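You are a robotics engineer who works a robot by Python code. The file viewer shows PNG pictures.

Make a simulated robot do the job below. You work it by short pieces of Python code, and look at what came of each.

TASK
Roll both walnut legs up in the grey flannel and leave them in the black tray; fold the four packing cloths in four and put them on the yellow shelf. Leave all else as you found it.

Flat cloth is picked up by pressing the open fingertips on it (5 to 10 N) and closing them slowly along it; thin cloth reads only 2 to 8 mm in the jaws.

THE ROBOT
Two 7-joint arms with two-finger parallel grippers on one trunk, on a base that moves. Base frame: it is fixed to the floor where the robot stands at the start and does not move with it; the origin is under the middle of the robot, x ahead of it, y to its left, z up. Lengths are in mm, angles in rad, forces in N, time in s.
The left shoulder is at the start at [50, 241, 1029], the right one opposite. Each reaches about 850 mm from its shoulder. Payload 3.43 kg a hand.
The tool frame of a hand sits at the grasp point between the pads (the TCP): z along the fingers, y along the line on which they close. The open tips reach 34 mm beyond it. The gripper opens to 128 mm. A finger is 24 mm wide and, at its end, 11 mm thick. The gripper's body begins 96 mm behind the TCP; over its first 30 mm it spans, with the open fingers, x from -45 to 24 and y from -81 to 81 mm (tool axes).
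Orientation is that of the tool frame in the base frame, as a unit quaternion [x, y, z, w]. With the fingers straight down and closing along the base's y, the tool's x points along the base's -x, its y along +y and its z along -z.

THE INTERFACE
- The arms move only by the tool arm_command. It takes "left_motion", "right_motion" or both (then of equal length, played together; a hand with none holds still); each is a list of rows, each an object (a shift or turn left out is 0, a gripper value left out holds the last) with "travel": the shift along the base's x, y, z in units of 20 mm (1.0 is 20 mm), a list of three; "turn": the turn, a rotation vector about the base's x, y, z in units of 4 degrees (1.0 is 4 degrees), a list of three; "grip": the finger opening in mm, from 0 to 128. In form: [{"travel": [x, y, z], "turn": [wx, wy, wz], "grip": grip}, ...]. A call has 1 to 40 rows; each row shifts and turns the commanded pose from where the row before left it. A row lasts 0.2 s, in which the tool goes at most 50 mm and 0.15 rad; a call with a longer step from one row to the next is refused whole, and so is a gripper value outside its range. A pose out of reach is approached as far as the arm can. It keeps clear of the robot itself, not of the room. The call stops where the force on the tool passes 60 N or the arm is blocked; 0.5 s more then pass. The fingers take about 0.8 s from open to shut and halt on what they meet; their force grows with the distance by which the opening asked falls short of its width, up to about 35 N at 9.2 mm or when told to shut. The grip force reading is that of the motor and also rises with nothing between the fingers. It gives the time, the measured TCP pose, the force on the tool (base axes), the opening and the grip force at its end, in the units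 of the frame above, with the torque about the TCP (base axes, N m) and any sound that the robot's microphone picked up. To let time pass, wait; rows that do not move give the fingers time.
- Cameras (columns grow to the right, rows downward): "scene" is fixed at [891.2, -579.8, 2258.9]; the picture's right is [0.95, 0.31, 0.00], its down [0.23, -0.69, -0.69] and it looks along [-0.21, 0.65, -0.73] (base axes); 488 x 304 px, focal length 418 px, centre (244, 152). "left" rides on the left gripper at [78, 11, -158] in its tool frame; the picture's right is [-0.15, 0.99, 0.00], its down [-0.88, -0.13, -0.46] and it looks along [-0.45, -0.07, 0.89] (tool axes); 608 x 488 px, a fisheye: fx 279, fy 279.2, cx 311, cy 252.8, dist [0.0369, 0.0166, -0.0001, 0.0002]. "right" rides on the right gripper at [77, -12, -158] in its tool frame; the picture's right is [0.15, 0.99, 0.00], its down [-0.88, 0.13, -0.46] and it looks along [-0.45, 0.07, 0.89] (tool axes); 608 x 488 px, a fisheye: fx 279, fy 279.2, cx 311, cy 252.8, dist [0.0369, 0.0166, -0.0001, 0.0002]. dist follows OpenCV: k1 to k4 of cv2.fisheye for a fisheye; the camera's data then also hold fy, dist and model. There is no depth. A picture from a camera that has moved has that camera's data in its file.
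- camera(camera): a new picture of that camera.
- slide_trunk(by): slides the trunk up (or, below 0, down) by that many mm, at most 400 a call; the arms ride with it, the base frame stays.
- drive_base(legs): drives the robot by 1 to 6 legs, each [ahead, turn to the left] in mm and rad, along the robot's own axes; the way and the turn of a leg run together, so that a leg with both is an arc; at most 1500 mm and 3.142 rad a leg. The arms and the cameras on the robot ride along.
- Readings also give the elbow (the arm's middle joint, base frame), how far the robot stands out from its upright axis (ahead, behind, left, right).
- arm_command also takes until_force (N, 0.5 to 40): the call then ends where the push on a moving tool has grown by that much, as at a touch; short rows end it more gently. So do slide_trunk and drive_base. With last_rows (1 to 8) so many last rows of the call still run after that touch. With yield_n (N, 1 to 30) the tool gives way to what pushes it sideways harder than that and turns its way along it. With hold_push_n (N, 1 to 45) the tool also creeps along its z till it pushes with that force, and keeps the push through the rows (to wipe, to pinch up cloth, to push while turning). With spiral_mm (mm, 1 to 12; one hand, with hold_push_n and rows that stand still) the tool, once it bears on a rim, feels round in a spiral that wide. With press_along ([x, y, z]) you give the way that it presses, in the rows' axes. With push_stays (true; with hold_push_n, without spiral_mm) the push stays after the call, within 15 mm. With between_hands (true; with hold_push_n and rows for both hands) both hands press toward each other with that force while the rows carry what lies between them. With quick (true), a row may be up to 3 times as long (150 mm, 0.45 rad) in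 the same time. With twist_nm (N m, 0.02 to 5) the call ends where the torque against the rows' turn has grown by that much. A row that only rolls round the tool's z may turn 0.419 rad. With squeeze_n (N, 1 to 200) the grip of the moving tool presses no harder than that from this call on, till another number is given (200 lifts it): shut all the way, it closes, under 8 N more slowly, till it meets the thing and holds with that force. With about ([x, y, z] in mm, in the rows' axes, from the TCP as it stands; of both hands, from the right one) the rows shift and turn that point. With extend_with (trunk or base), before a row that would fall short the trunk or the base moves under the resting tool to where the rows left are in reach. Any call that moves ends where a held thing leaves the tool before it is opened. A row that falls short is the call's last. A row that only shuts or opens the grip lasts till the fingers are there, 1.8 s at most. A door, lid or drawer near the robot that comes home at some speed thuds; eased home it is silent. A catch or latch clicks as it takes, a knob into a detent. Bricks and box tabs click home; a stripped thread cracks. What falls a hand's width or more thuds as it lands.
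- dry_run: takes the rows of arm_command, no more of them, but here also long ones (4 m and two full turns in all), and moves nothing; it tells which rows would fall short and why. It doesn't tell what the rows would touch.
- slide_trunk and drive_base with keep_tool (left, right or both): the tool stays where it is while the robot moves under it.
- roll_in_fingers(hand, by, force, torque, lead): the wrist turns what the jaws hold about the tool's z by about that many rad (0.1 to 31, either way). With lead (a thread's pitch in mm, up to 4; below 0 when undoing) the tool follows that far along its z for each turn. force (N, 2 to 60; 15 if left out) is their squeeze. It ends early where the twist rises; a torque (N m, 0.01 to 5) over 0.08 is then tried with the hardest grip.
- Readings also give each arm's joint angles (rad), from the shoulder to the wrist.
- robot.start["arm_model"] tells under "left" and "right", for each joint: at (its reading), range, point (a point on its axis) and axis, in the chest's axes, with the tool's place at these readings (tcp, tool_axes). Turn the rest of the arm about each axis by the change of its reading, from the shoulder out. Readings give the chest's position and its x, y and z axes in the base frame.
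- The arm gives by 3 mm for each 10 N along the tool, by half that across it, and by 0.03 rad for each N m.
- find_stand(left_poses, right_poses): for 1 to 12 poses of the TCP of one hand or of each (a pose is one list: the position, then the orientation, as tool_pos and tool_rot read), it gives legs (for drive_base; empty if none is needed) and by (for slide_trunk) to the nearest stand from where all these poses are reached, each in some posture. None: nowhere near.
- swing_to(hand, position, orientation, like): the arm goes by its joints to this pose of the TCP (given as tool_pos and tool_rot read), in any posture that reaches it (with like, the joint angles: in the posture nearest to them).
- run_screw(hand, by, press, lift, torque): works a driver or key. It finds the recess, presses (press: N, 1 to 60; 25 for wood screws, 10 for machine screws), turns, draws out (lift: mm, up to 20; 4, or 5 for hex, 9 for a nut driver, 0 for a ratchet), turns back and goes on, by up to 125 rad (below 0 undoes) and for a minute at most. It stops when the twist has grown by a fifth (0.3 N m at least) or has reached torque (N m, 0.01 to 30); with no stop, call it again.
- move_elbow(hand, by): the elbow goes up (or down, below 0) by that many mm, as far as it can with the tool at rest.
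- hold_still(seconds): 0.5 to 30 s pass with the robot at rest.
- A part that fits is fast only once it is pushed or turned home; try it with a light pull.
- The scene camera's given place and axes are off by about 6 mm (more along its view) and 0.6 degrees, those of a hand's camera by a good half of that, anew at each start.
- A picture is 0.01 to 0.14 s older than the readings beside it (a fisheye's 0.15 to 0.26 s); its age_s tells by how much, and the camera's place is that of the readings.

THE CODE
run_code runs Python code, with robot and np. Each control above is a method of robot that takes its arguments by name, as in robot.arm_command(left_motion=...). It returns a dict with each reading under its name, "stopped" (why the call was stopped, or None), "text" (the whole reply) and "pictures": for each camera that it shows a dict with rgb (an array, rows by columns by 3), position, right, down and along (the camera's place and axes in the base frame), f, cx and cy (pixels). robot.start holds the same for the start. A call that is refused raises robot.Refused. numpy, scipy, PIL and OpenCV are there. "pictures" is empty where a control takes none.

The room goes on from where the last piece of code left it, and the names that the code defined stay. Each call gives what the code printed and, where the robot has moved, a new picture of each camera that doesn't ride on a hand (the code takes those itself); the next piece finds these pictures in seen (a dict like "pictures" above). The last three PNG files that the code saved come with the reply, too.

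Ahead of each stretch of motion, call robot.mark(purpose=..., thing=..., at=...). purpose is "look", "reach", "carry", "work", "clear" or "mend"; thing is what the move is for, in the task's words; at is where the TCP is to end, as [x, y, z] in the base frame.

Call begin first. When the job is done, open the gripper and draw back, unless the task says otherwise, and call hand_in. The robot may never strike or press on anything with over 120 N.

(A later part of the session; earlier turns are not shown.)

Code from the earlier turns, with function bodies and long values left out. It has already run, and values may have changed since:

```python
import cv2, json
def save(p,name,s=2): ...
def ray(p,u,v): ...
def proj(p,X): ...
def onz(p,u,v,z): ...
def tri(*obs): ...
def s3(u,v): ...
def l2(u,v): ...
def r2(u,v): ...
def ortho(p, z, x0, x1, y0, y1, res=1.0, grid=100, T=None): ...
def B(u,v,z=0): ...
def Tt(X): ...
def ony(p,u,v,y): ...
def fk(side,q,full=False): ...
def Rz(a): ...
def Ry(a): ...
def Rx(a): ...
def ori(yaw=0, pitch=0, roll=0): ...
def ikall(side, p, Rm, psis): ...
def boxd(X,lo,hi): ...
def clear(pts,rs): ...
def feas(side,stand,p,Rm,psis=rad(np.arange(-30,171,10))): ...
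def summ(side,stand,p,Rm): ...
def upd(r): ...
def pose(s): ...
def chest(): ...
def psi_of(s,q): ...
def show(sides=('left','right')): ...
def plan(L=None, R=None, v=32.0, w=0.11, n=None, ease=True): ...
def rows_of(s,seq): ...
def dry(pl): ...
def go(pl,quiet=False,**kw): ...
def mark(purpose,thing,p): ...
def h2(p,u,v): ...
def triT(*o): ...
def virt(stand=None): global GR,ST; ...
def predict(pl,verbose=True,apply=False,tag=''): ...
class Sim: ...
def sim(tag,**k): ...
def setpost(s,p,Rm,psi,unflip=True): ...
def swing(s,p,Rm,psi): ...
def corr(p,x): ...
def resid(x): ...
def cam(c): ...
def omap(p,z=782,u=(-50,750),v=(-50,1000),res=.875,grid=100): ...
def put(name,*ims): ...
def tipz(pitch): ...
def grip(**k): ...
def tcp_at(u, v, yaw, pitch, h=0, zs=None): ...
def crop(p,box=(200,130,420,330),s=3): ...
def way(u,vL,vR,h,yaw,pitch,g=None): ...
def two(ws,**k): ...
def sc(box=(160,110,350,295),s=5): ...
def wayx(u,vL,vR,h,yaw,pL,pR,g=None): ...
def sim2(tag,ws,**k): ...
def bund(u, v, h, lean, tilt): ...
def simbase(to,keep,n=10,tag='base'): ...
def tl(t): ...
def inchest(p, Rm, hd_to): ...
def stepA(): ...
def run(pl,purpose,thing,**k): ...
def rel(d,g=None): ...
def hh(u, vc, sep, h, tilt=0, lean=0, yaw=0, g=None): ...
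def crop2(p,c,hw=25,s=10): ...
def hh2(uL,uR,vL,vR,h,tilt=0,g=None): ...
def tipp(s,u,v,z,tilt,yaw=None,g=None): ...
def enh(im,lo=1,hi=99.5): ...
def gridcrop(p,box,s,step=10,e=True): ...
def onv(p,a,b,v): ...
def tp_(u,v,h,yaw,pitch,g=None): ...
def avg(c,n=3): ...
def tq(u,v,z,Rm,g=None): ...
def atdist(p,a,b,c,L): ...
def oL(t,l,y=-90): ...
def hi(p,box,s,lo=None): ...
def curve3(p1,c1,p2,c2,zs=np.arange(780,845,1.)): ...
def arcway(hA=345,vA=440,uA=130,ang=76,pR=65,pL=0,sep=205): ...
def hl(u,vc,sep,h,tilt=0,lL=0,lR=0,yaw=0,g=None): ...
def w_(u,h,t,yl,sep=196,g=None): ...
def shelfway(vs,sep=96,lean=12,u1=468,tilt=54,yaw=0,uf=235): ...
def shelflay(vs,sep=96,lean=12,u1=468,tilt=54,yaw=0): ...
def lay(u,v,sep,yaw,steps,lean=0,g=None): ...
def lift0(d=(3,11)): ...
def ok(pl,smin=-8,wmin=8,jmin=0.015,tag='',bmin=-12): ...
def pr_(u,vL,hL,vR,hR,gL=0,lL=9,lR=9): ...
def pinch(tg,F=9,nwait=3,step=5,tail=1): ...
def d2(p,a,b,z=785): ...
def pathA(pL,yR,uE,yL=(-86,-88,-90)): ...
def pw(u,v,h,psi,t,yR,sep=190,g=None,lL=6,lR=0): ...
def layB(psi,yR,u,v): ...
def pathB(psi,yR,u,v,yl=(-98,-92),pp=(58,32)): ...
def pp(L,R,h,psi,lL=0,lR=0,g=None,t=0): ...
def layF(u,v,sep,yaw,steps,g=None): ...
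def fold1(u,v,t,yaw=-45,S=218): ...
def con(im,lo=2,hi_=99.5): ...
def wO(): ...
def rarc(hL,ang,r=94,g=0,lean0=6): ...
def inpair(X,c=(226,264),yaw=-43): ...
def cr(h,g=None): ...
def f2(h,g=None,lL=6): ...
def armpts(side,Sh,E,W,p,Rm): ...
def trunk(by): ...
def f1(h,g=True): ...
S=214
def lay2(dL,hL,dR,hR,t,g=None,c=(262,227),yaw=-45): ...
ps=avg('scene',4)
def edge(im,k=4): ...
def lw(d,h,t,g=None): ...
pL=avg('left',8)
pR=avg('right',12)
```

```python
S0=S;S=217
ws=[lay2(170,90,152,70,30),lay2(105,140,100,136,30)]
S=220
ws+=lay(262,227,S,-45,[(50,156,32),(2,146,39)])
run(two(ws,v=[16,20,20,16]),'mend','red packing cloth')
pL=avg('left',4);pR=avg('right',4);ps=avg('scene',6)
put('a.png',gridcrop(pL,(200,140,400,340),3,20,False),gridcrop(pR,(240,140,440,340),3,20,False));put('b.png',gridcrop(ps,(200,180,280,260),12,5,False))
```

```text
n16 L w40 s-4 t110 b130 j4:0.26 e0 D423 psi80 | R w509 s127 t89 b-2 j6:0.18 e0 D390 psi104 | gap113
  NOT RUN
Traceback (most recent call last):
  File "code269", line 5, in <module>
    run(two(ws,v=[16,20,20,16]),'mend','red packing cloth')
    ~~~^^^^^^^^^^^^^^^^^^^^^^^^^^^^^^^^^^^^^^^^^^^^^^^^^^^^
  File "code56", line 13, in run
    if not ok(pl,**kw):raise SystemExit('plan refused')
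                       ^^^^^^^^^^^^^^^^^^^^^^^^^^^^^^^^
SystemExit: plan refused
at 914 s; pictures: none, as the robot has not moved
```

```python
S=217
ws=[lay2(170,90,152,70,30),lay2(110,138,104,134,30)]
S=220
ws+=lay(262,227,S,-45,[(56,148,34),(6,143,40)])
run(two(ws,v=[16,20,20,16]),'mend','red packing cloth')
pL=avg('left',4);pR=avg('right',4);ps=avg('scene',6)
put('a.png',gridcrop(pL,(200,140,400,340),3,20,False),gridcrop(pR,(240,140,440,340),3,20,False));put('b.png',gridcrop(ps,(200,180,280,260),12,5,False))
```

```text
n15 L w40 s9 t110 b132 j4:0.26 e0 D417 psi80 | R w509 s133 t89 b-2 j6:0.18 e0 D390 psi105 | gap113
 dry: every row is in reach
t 917.3 stopped None chest [-258.  306. 1203.] hd -6.1 out [600.0, 280.0, 490.0, 330.0]
  left [320.9 324.3 949.4] z [ 0.45 -0.45 -0.77] y [ 0.54 -0.54  0.64] w 2.5 gf 34.9 F [-0.5 -1.2 -1.8] elb [  74.  698. 1129.] psi 81 q [ 1.26  0.7  -1.4   1.77  1.05 -0.95 -1.12]
  right [164.7 169.1 949.7] z [ 0.46 -0.45 -0.77] y [-0.54  0.54 -0.64] w 2.9 gf 12.4 F [-1.7  1.3  0. ] elb [  67.    2. 1255.] psi 112 q [ 1.76  0.14 -1.99  1.98  1.18 -1.71  0.96]
  >> ["left joints allow a turn about the tool's z of: [2.618, -5.061]", "right joints allow a turn about the tool's z of: [2.094, -4.014]", 'stops so far: 3, the hardest at 65 N']
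at 918 s; pictures: scene, a.png, b.png
```

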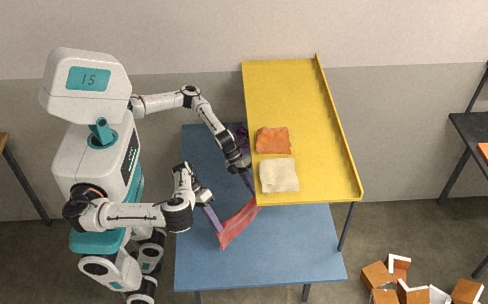

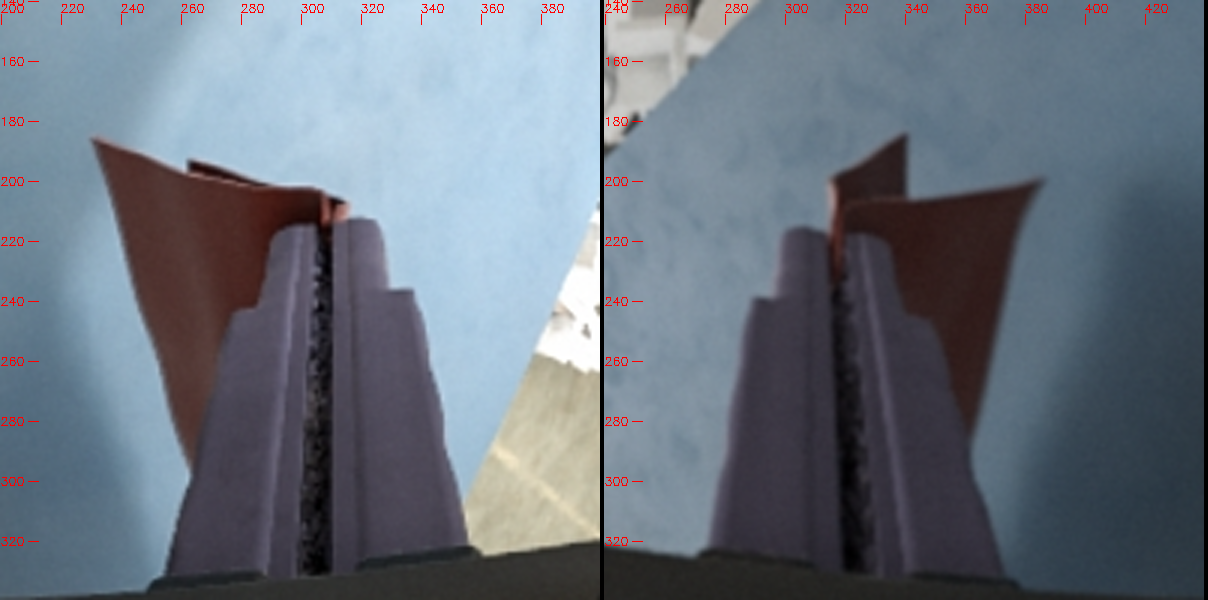

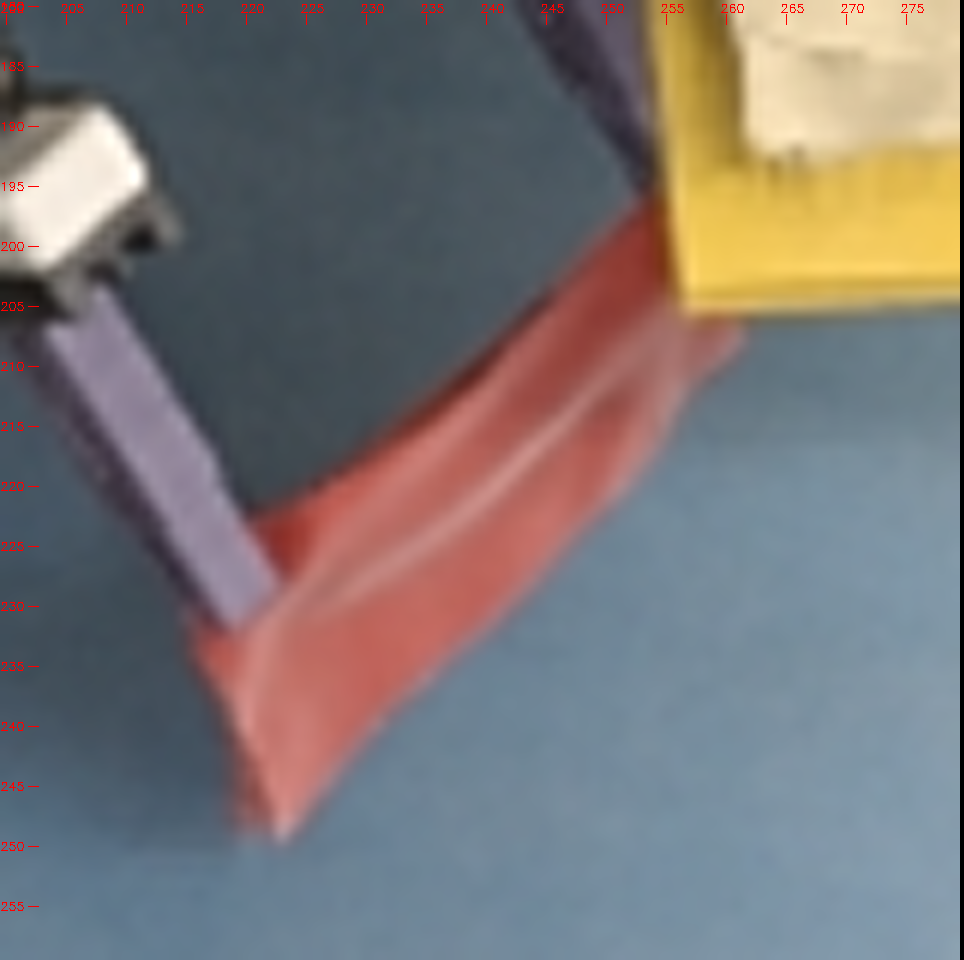

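```python
ws=lay(262,227,S,-45,[(6,123,39),(40,109,35),(72,96,32),(114,64,30),(154,32,29),(174,18,29)])
run(two(ws,v=[14,18,22,22,20,10]),'mend','red packing cloth')
pL=avg('left',6);pR=avg('right',12);ps=avg('scene',4)
put('a.png',crop(pL,(260,110,480,330),2.7),crop(pR,(160,110,380,330),2.7));put('b.png',edge(omap(pR,783,(30,230),(170,370),.33,1000),6),omap(pR,783,(30,230),(170,370),.33,25))
```

```text
n14 L w65 s28 t84 b130 j4:0.46 e0 D423 psi90 | R w498 s135 t85 b2 j2:0.20 e0 D402 psi100 | gap116
 dry: every row is in reach
t 922.1 stopped None chest [-258.  306. 1204.] hd -6.1 out [480.0, 280.0, 560.0, 300.0]
  left [204.5 439.6 828.7] z [ 0.35 -0.35 -0.87] y [ 0.62 -0.61  0.49] w 2.5 gf 35.0 F [1.2 0.6 0.1] elb [  -8.  780. 1113.] psi 90 q [ 1.01  1.04 -1.51  2.06  0.87 -0.87 -1.07]
  right [ 49.4 283.7 828.2] z [ 0.34 -0.35 -0.87] y [-0.62  0.61 -0.49] w 2.9 gf 11.8 F [ 0.7 -0.1 -0.5] elb [  69.  110. 1155.] psi 101 q [ 1.44 -0.21 -2.05  1.83  1.15 -1.66  1.25]
  >> ["left joints allow a turn about the tool's z of: [2.618, -5.236]", "right joints allow a turn about the tool's z of: [1.92, -1.92]", 'stops so far: 3, the hardest at 65 N']
at 922 s; pictures: scene, a.png, b.png
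```

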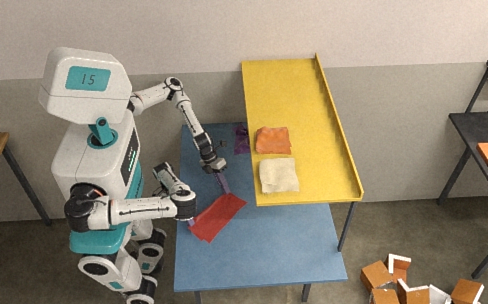

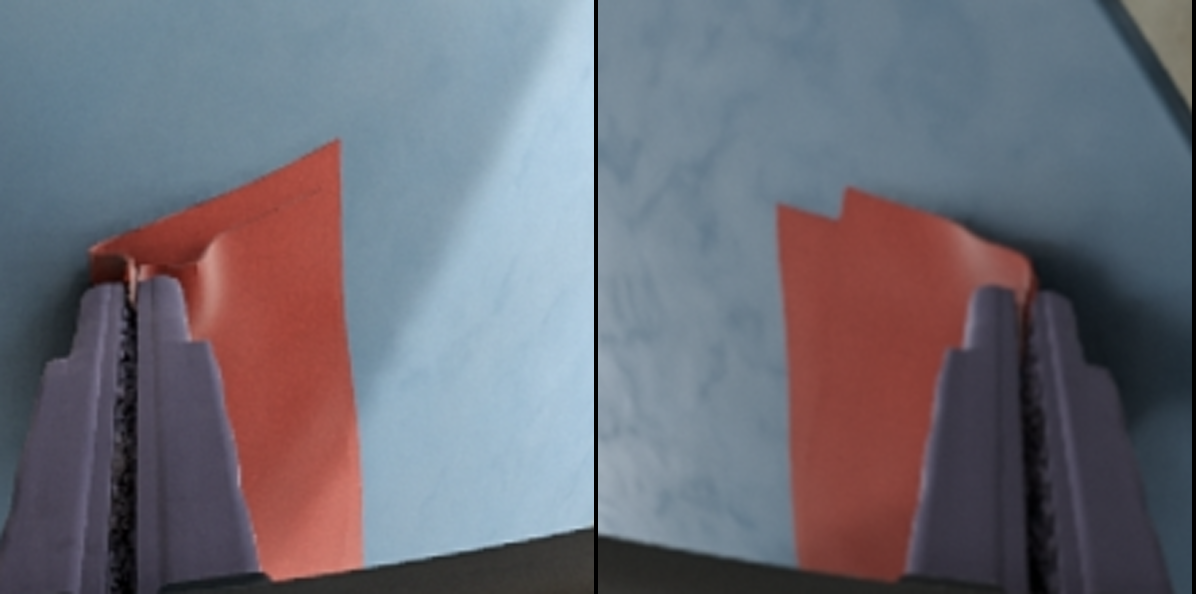

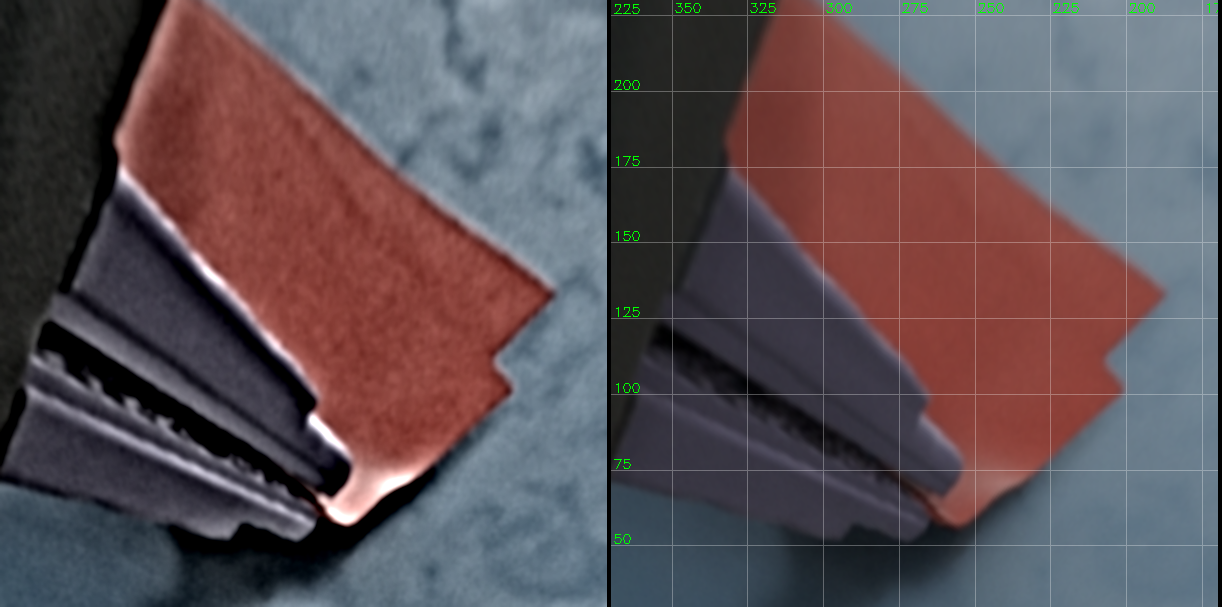

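```python
ws=lay(262,227,S,-45,[(174,19,29),(178,52,22)],g=22)+[hl(162,326,172,84,6,5,4,-15,44),hl(172,322,120,56,0,9,2,47,46)]
run(two(ws,v=[8,14,24,24]),'reach','red packing cloth')
ps=cam('scene');pL=avg('left',4);pR=avg('right',16)
put('a.png',crop(pL,(160,130,470,320),2),crop(pR,(150,150,460,340),2));put('b.png',edge(omap(pR,783,(100,320),(170,420),.36,1000),6),omap(pR,783,(100,320),(170,420),.36,25));put('c.png',omap(pL,786,(20,260),(230,480),.3,25))
```

```text
n20 L w65 s91 t85 b109 j4:0.39 e0 D366 psi75 | R w498 s36 t86 b2 j2:0.20 e0 D514 psi99 | gap55
 dry: every row is in reach
t 926.6 stopped None chest [-258.  306. 1207.] hd -6.1 out [570.0, 280.0, 480.0, 310.0]
  left [124.5 366.3 871.4] z [ 0.12 -0.11 -0.99] y [ 0.68  0.73 -0.  ] w 44.3 gf 0.1 F [ 1.5  0.2 -1.2] elb [  62.  690. 1088.] psi 75 q [ 1.08  0.66 -1.4   2.12  1.06 -1.53  0.76]
  right [216.5 279.8 871.5] z [-0.03  0.02 -1.  ] y [-0.68 -0.73  0.01] w 46.8 gf 0.1 F [ 0.2 -0.9 -1.3] elb [  73.   25. 1178.] psi 98 q [ 1.49  0.07 -1.79  1.27  1.6  -1.33 -1.3 ]
  >> ["left joints allow a turn about the tool's z of: [4.014, -2.618]", "right joints allow a turn about the tool's z of: [4.363, -1.571]", 'stops so far: 3, the hardest at 65 N']
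at 927 s; pictures: scene, a.png, b.png, c.png
```

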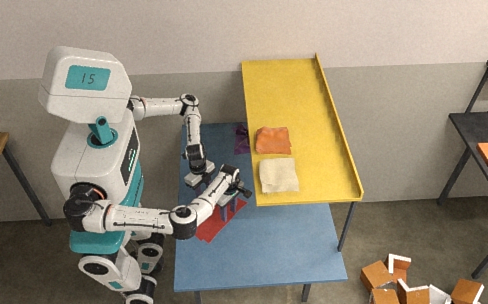

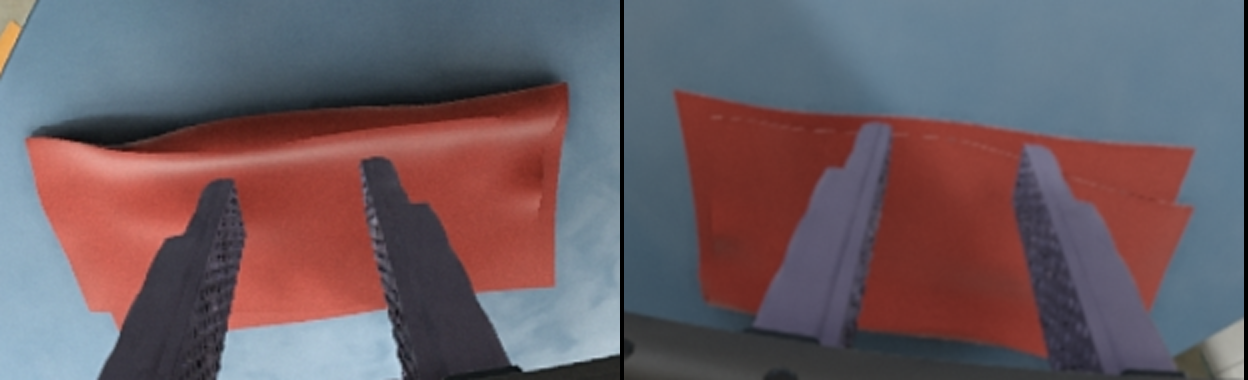

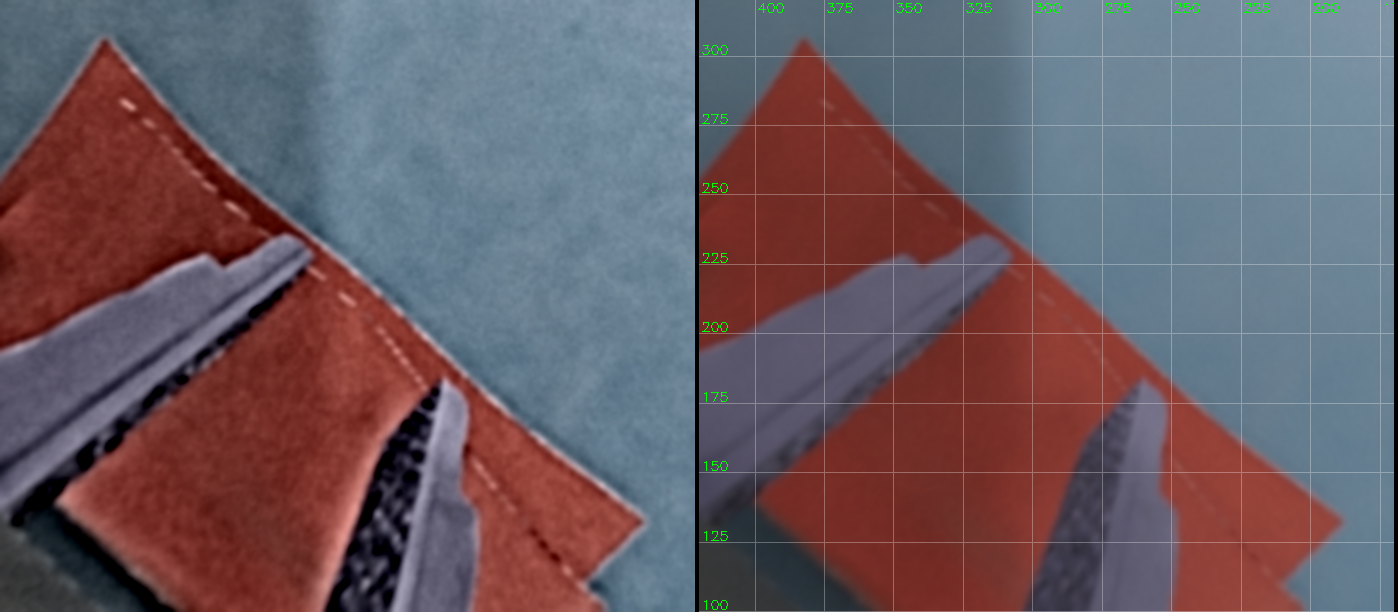

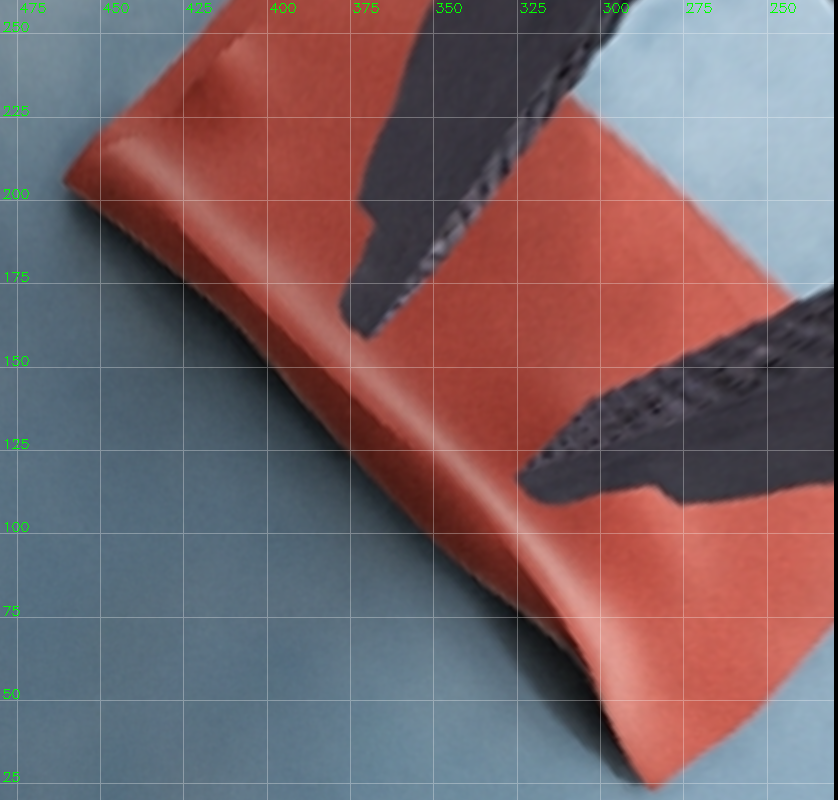

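```python
Lp,Rp=(129.3,357.8),(219.4,284.8)
run(plan([tp_(*Lp,34,-44,9,46),tp_(*Lp,24,-44,8,46)],[tp_(*Rp,26,140,-3,46),tp_(*Rp,7,140,-5,46)],v=[14,8]),'reach','red packing cloth')
pR=avg('right',12);pL=avg('left',3)
put('a.png',crop(pL,(220,150,400,290),3.3),edge(crop(pR,(230,150,410,290),3.3),3));put('b.png',edge(omap(pR,782.5,(160,270),(230,340),.14,10),3))
```

```text
n7 L w156 s159 t135 b109 j4:0.40 e0 D352 psi75 | R w538 s39 t117 b52 j2:0.40 e0 D519 psi101 | gap27
 dry: every row is in reach
t 928.4 stopped None chest [-258.  306. 1204.] hd -6.1 out [560.0, 280.0, 470.0, 300.0]
  left [125.8 361.5 838.5] z [ 0.1  -0.1  -0.99] y [ 0.69  0.72 -0.  ] w 44.3 gf 0.0 F [2.2 0.6 0.2] elb [  62.  683. 1076.] psi 75 q [ 1.05  0.64 -1.45  2.05  1.02 -1.48  0.73]
  right [217.9 286.3 821.7] z [ 0.07 -0.06 -1.  ] y [-0.64 -0.77 -0.  ] w 46.8 gf 0.0 F [ 0.  -0.4 -1.6] elb [  74.   49. 1161.] psi 102 q [ 1.45 -0.   -1.91  1.25  1.47 -1.24 -1.24]
  >> ["left joints allow a turn about the tool's z of: [2.443, -2.793]", "right joints allow a turn about the tool's z of: [4.887, -1.745]", 'stops so far: 3, the hardest at 65 N']
at 928 s; pictures: scene, a.png, b.png
```

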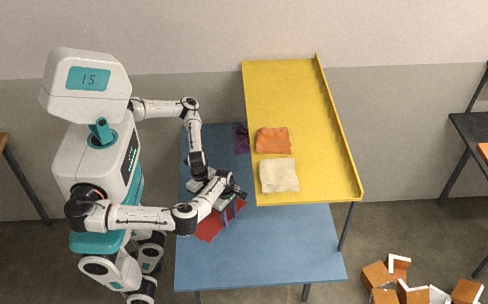

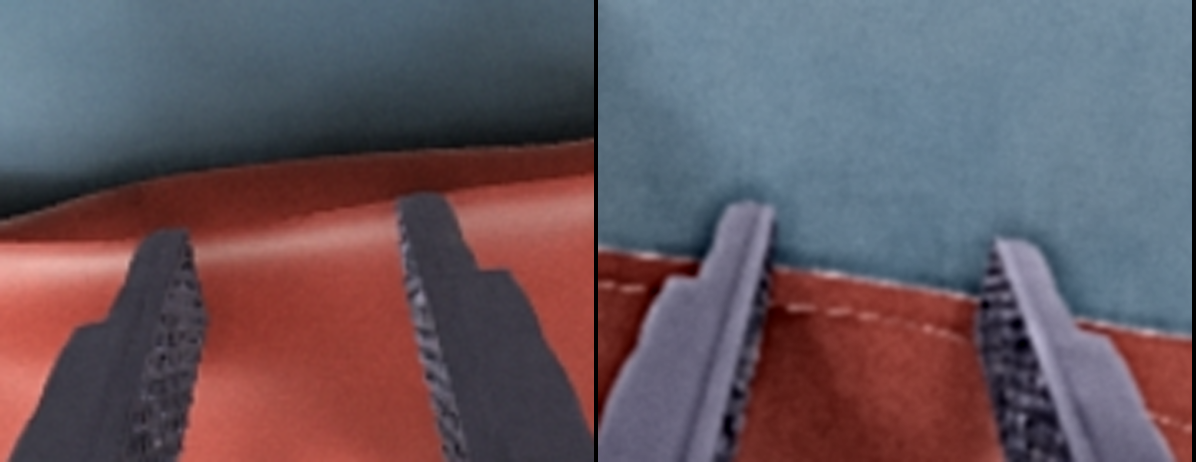

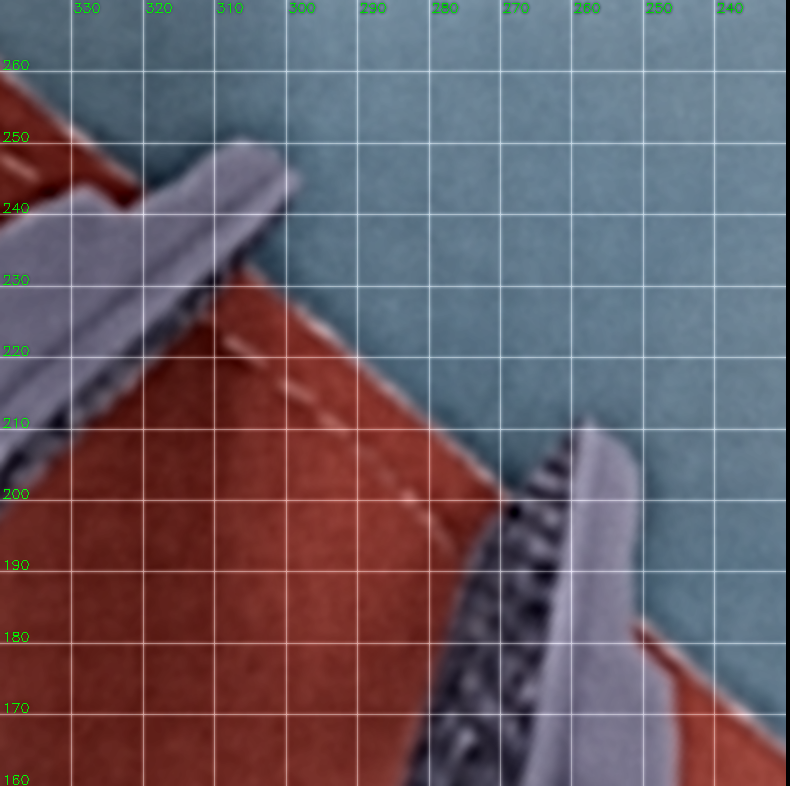

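```python
Rp=(216.6,287.1)
run(plan([tp_(*Lp,18,-44,8,46),tp_(*Lp,12,-44,8,46)],[tp_(*Rp,3,140,-5,46),tp_(*Rp,-0.2,140,-5,46)],v=[5,4]),'work','red packing cloth')
pinch({'left':tp_(*Lp,3,-44,8)[0]},F=9)
show(('right',))
pR=avg('right',8);pL=avg('left',3)
put('a.png',crop(pL,(170,120,470,340),2),edge(crop(pR,(170,120,470,340),2),3));put('b.png',edge(omap(pR,782.5,(160,270),(230,340),.16,10),3))
```

```text
n5 L w162 s161 t123 b112 j4:0.46 e0 D355 psi75 | R w536 s81 t109 b51 j2:0.39 e0 D519 psi102 | gap23
 dry: every row is in reach
t 930.0 stopped None chest [-259.  306. 1204.] hd -6.1 out [550.0, 280.0, 470.0, 300.0]
  left [126.  361.2 826.4] z [ 0.1  -0.09 -0.99] y [0.7  0.72 0.  ] w 44.3 gf 0.0 F [ 1.7 -0.5 -0.7] elb [  60.  681. 1071.] psi 75 q [ 1.03  0.62 -1.47  2.03  1.   -1.46  0.72]
  right [214.  289.6 817.5] z [ 0.06 -0.05 -1.  ] y [-0.64 -0.77 -0.  ] w 46.1 gf 0.0 F [ 1.  -0.3  3.6] elb [  73.   50. 1157.] psi 102 q [ 1.44 -0.01 -1.91  1.25  1.47 -1.24 -1.24]
  >> ["left joints allow a turn about the tool's z of: [2.443, -2.967]", "right joints allow a turn about the tool's z of: [4.887, -1.745]", 'stops so far: 3, the hardest at 65 N']
t 944.0 stopped None chest [-259.  306. 1204.] hd -6.1 out [550.0, 280.0, 460.0, 300.0]
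  left [127.  360.8 817. ] z [ 0.1  -0.1  -0.99] y [0.7  0.72 0.  ] w 6.8 gf 12.6 F [1.6 1.1 9.1] elb [  58.  679. 1066.] psi 75 q [ 1.02  0.62 -1.47  2.01  0.98 -1.44  0.71]
  >> ["left joints allow a turn about the tool's z of: [2.443, -2.967]", 'stops so far: 3, the hardest at 65 N']
t 944.0 stopped None chest [-259.  306. 1204.] hd -6.1 out [550.0, 280.0, 460.0, 300.0]
  right [213.5 289.5 817.5] z [ 0.06 -0.05 -1.  ] y [-0.64 -0.77 -0.  ] w 46.1 gf 0.0 F [ 0.9 -0.5  3.1] elb [  73.   50. 1157.] psi 102 q [ 1.44 -0.01 -1.91  1.25  1.47 -1.24 -1.24]
  >> ["left joints allow a turn about the tool's z of: [2.443, -2.967]", 'stops so far: 3, the hardest at 65 N']
at 944 s; pictures: scene, a.png, b.png
```

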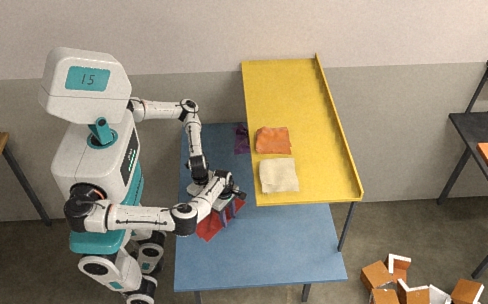

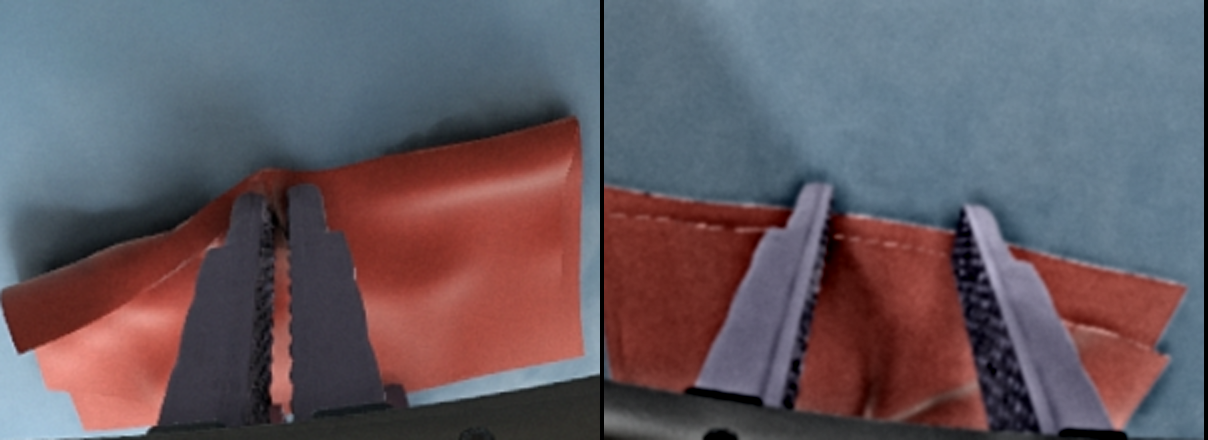

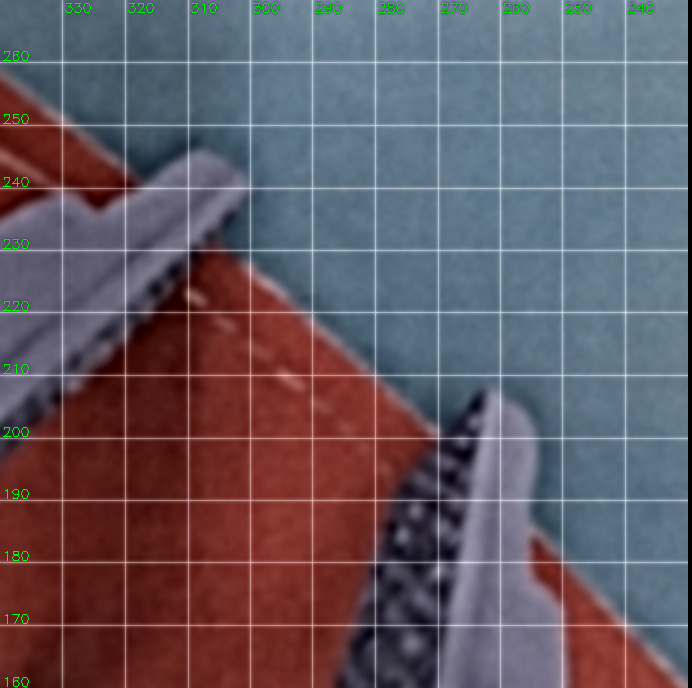

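```python
no=np.array([-.766,.643]);L2=np.array(Lp)+14*no
run(plan([tp_(*Lp,5,-44,8,0),tp_(*(np.array(Lp)+4*no),7,-44,8,0),tp_(*L2,8,-44,8,0)],[tp_(*Rp,-1,140,-5,46)]*3,v=[3,4,5]),'work','red packing cloth')
pR=avg('right',8);pL=avg('left',3)
put('a.png',crop(pL,(170,120,470,340),2),edge(crop(pR,(170,120,470,340),2),3));put('b.png',edge(omap(pR,782.5,(160,270),(230,340),.16,10),3))
```

```text
n6 L w154 s167 t114 b104 j4:0.44 e0 D361 psi75 | R w536 s85 t109 b50 j2:0.39 e0 D520 psi102 | gap21
 dry: every row is in reach
t 945.5 stopped None chest [-259.  306. 1204.] hd -6.1 out [550.0, 280.0, 480.0, 300.0]
  left [115.9 369.  819.3] z [ 0.11 -0.1  -0.99] y [0.69 0.72 0.01] w 6.8 gf 11.7 F [ 4.9 -4.3 -1.2] elb [  52.  691. 1067.] psi 75 q [ 1.    0.66 -1.48  2.07  0.95 -1.45  0.74]
  right [213.1 291.4 816.8] z [ 0.07 -0.05 -1.  ] y [-0.64 -0.77 -0.01] w 45.7 gf 0.0 F [-3.9  0.8 11.2] elb [  73.   50. 1157.] psi 101 q [ 1.44 -0.01 -1.91  1.25  1.46 -1.23 -1.24]
  >> ["left joints allow a turn about the tool's z of: [2.793, -2.967]", "right joints allow a turn about the tool's z of: [4.887, -1.745]", 'stops so far: 3, the hardest at 65 N']
at 946 s; pictures: scene, a.png, b.png
```

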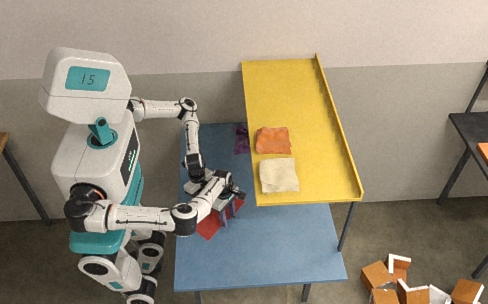

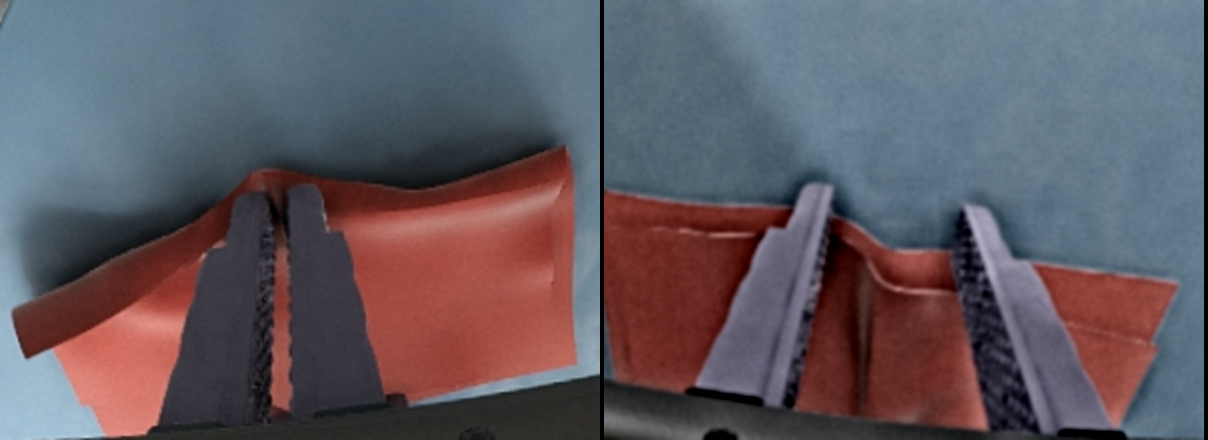

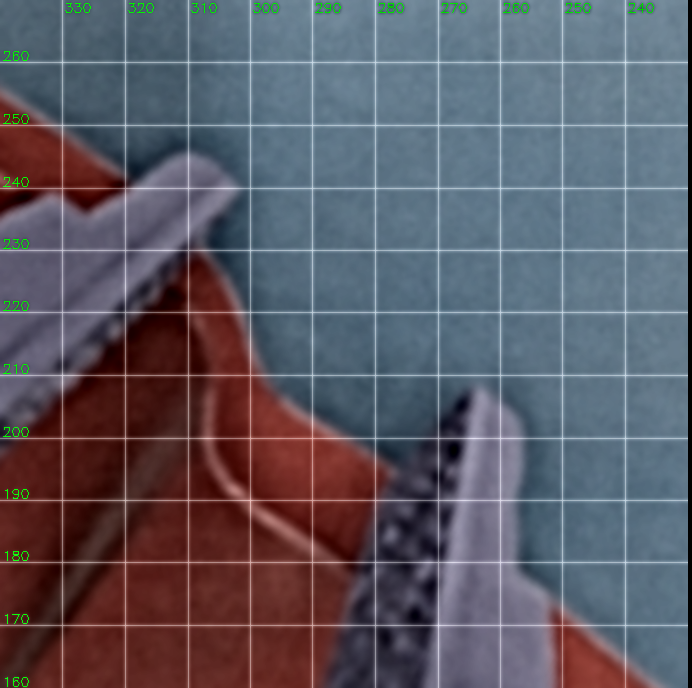

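```python
L3=np.array(Lp)+8*no
run(plan([tp_(*L3,8,-44,9,0),tp_(*L3,8,-44,9,0)],[tp_(*Rp,3,140,-4,46),tp_(210,292,11,141,5,46)],v=[5,6]),'work','red packing cloth')
pR=avg('right',10);pL=avg('left',3)
put('a.png',crop(pL,(170,120,470,340),2),edge(crop(pR,(170,120,470,340),2),3));put('b.png',edge(omap(pR,782.5,(150,270),(235,355),.16,10),3))
```

```text
n4 L w155 s175 t117 b105 j4:0.45 e0 D347 psi75 | R w536 s56 t112 b51 j2:0.39 e0 D531 psi97 | gap37
 dry: every row is in reach
t 947.0 stopped None chest [-258.  306. 1204.] hd -6.1 out [580.0, 280.0, 480.0, 300.0]
  left [117.5 368.2 821.1] z [ 0.1  -0.1  -0.99] y [ 0.7   0.72 -0.  ] w 5.0 gf 5.2 F [ 0.7 -1.   1.6] elb [  53.  689. 1068.] psi 75 q [ 1.01  0.66 -1.47  2.06  0.97 -1.45  0.73]
  right [214.4 287.7 820.4] z [-0.07  0.04 -1.  ] y [-0.63 -0.78  0.01] w 46.1 gf 0.1 F [ 1.2  0.6 -1.6] elb [  70.   39. 1146.] psi 97 q [ 1.4   0.03 -1.82  1.15  1.6  -1.27 -1.43]
  >> ["left joints allow a turn about the tool's z of: [4.189, -2.967]", "right joints allow a turn about the tool's z of: [4.363, -1.571]", 'stops so far: 3, the hardest at 65 N']
at 947 s; pictures: scene, a.png, b.png
```

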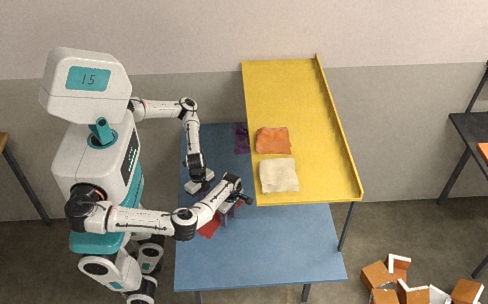

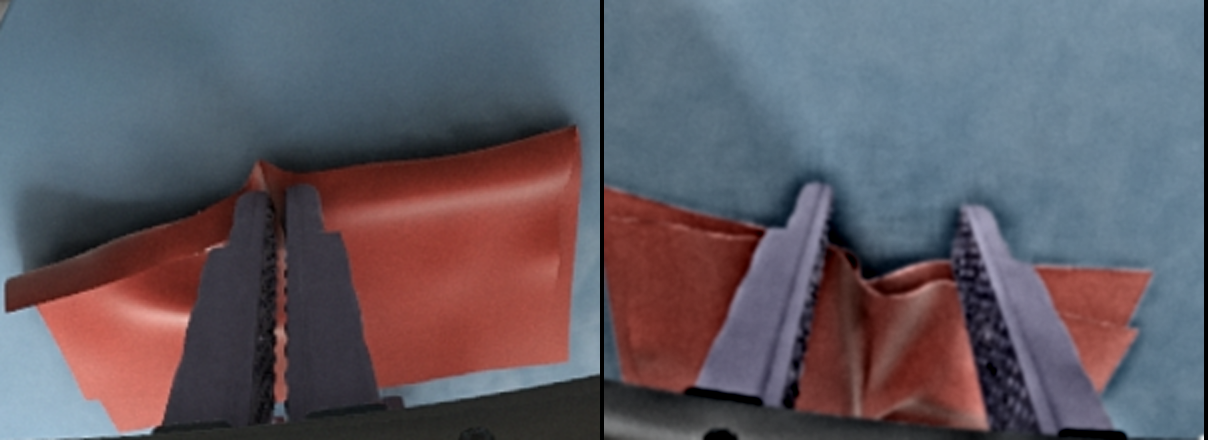

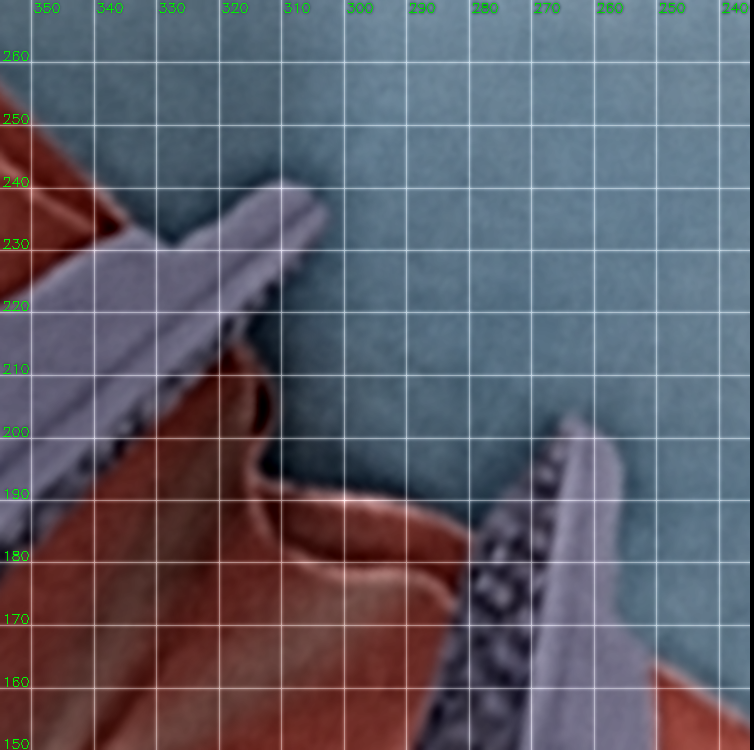

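```python
put('a.png',edge(omap(pR,782.5,(90,310),(190,420),.25,25),2))
```

```text
at 947 s; pictures: a.png
```

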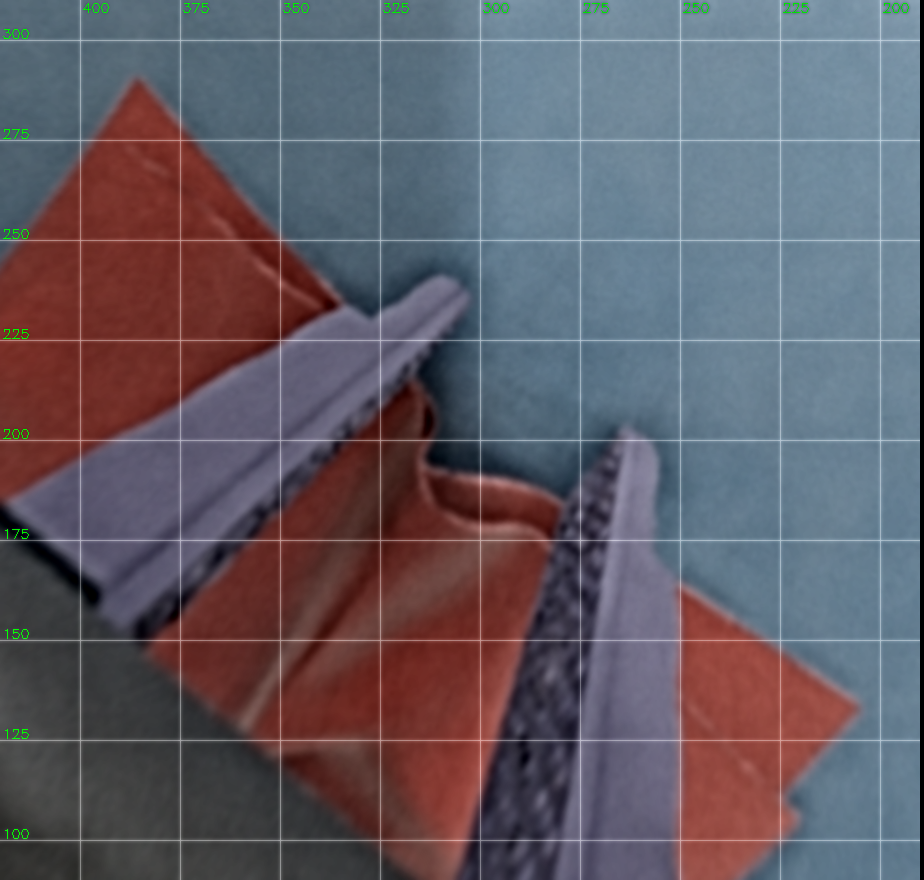

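```python
Rp=(191.5,310)
run(plan(R=[tp_(207,295,15,140,6,50),tp_(*Rp,15,140,6,50),tp_(*Rp,10,140,6,50)],v=[8,9,7]),'reach','red packing cloth',quiet=True)
pR=avg('right',3);a=edge(crop(pR,(170,120,470,340),2),2)
pinch({'right':tp_(*Rp,3,140,6)[0]},F=8)
pR=avg('right',8);pL=avg('left',3)
put('a.png',a,edge(crop(pR,(170,120,470,340),2),2));put('b.png',crop(pR,(260,180,380,280),8))
```

```text
n7 R w531 s53 t120 b54 j2:0.42 e0 D532 psi96 | gap31
 dry: every row is in reach
t 953.5 stopped None chest [-259.  306. 1204.] hd -6.1 out [560.0, 280.0, 480.0, 300.0]
  right [195.4 308.4 817.3] z [-0.08  0.07 -0.99] y [-0.64 -0.77 -0.01] w 4.0 gf 34.6 F [ 0.5 -0.1  7.4] elb [  69.   43. 1138.] psi 95 q [ 1.37  0.02 -1.8   1.2   1.57 -1.26 -1.36]
  >> ["right joints allow a turn about the tool's z of: [4.363, -1.571]", 'stops so far: 3, the hardest at 65 N']
at 954 s; pictures: scene, a.png, b.png
```

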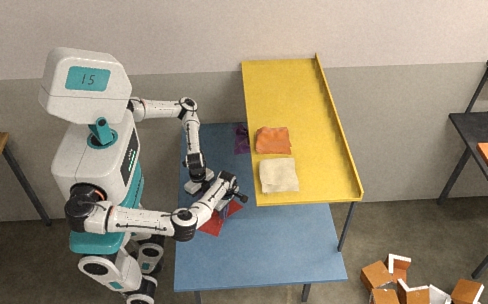

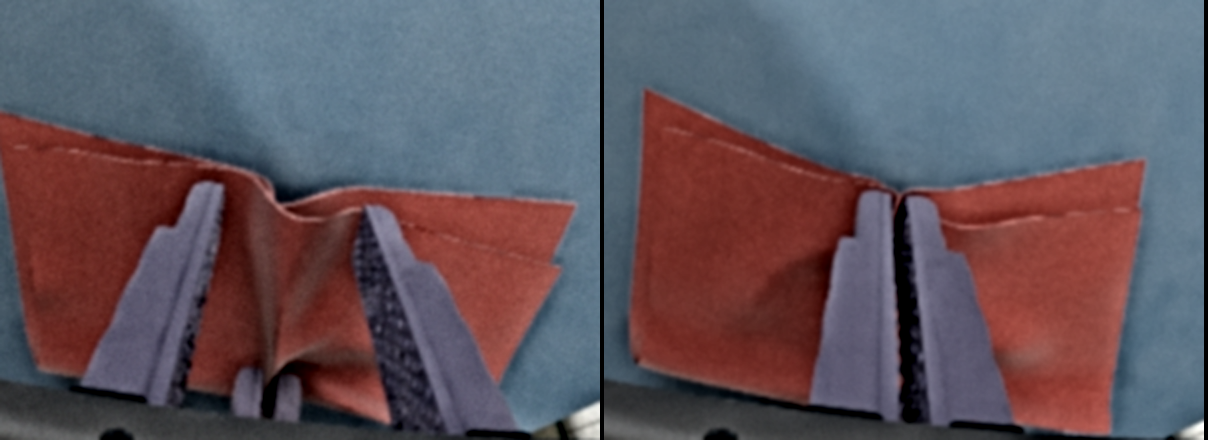

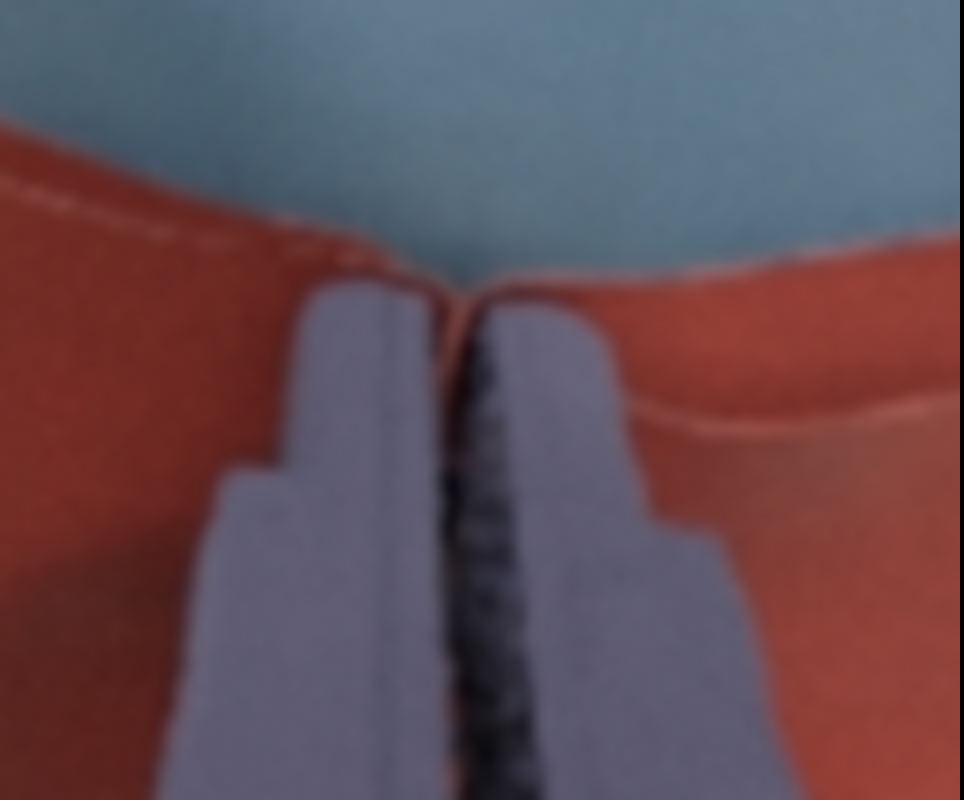

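```python
S2=89
ws=lift0()+[hl(156,338,S2,45,0,9,7,52,0),hl(155,340,S2,110,2,10,9,46,0),hl(158,345,S2,175,10,11,10,30,0)]
run(two(ws,v=[3,6,12,16,18]),'work','red packing cloth')
pL=cam('left');pR=cam('right');ps=avg('scene',3)
put('a.png',crop(pL,(170,120,470,340),2),crop(pR,(170,120,470,340),2));put('b.png',crop(ps,(180,160,260,240),12))
```

```text
n15 L w147 s121 t119 b94 j4:0.22 e0 D347 psi77 | R w531 s32 t114 b53 j2:0.42 e0 D526 psi94 | gap32
 dry: every row is in reach
t 957.0 stopped None chest [-258.  306. 1205.] hd -6.1 out [510.0, 280.0, 490.0, 360.0]
  left [127.3 386.6 989.2] z [ 0.24 -0.08 -0.97] y [0.85 0.49 0.17] w 2.2 gf 34.8 F [-0.  -0.3 -1.4] elb [  79.  698. 1152.] psi 77 q [ 1.33  0.7  -1.28  2.29  1.27 -1.73  0.56]
  right [178.  297.3 984.8] z [ 0.06  0.23 -0.97] y [-0.85 -0.49 -0.17] w 4.0 gf 34.9 F [ 1.1  0.8 -2.9] elb [  60.  -39. 1225.] psi 94 q [ 1.64  0.28 -1.62  1.67  1.65 -1.29 -0.83]
  >> ["left joints allow a turn about the tool's z of: [3.491, -2.443]", "right joints allow a turn about the tool's z of: [3.84, -2.094]", 'stops so far: 3, the hardest at 65 N']
at 957 s; pictures: scene, a.png, b.png
```

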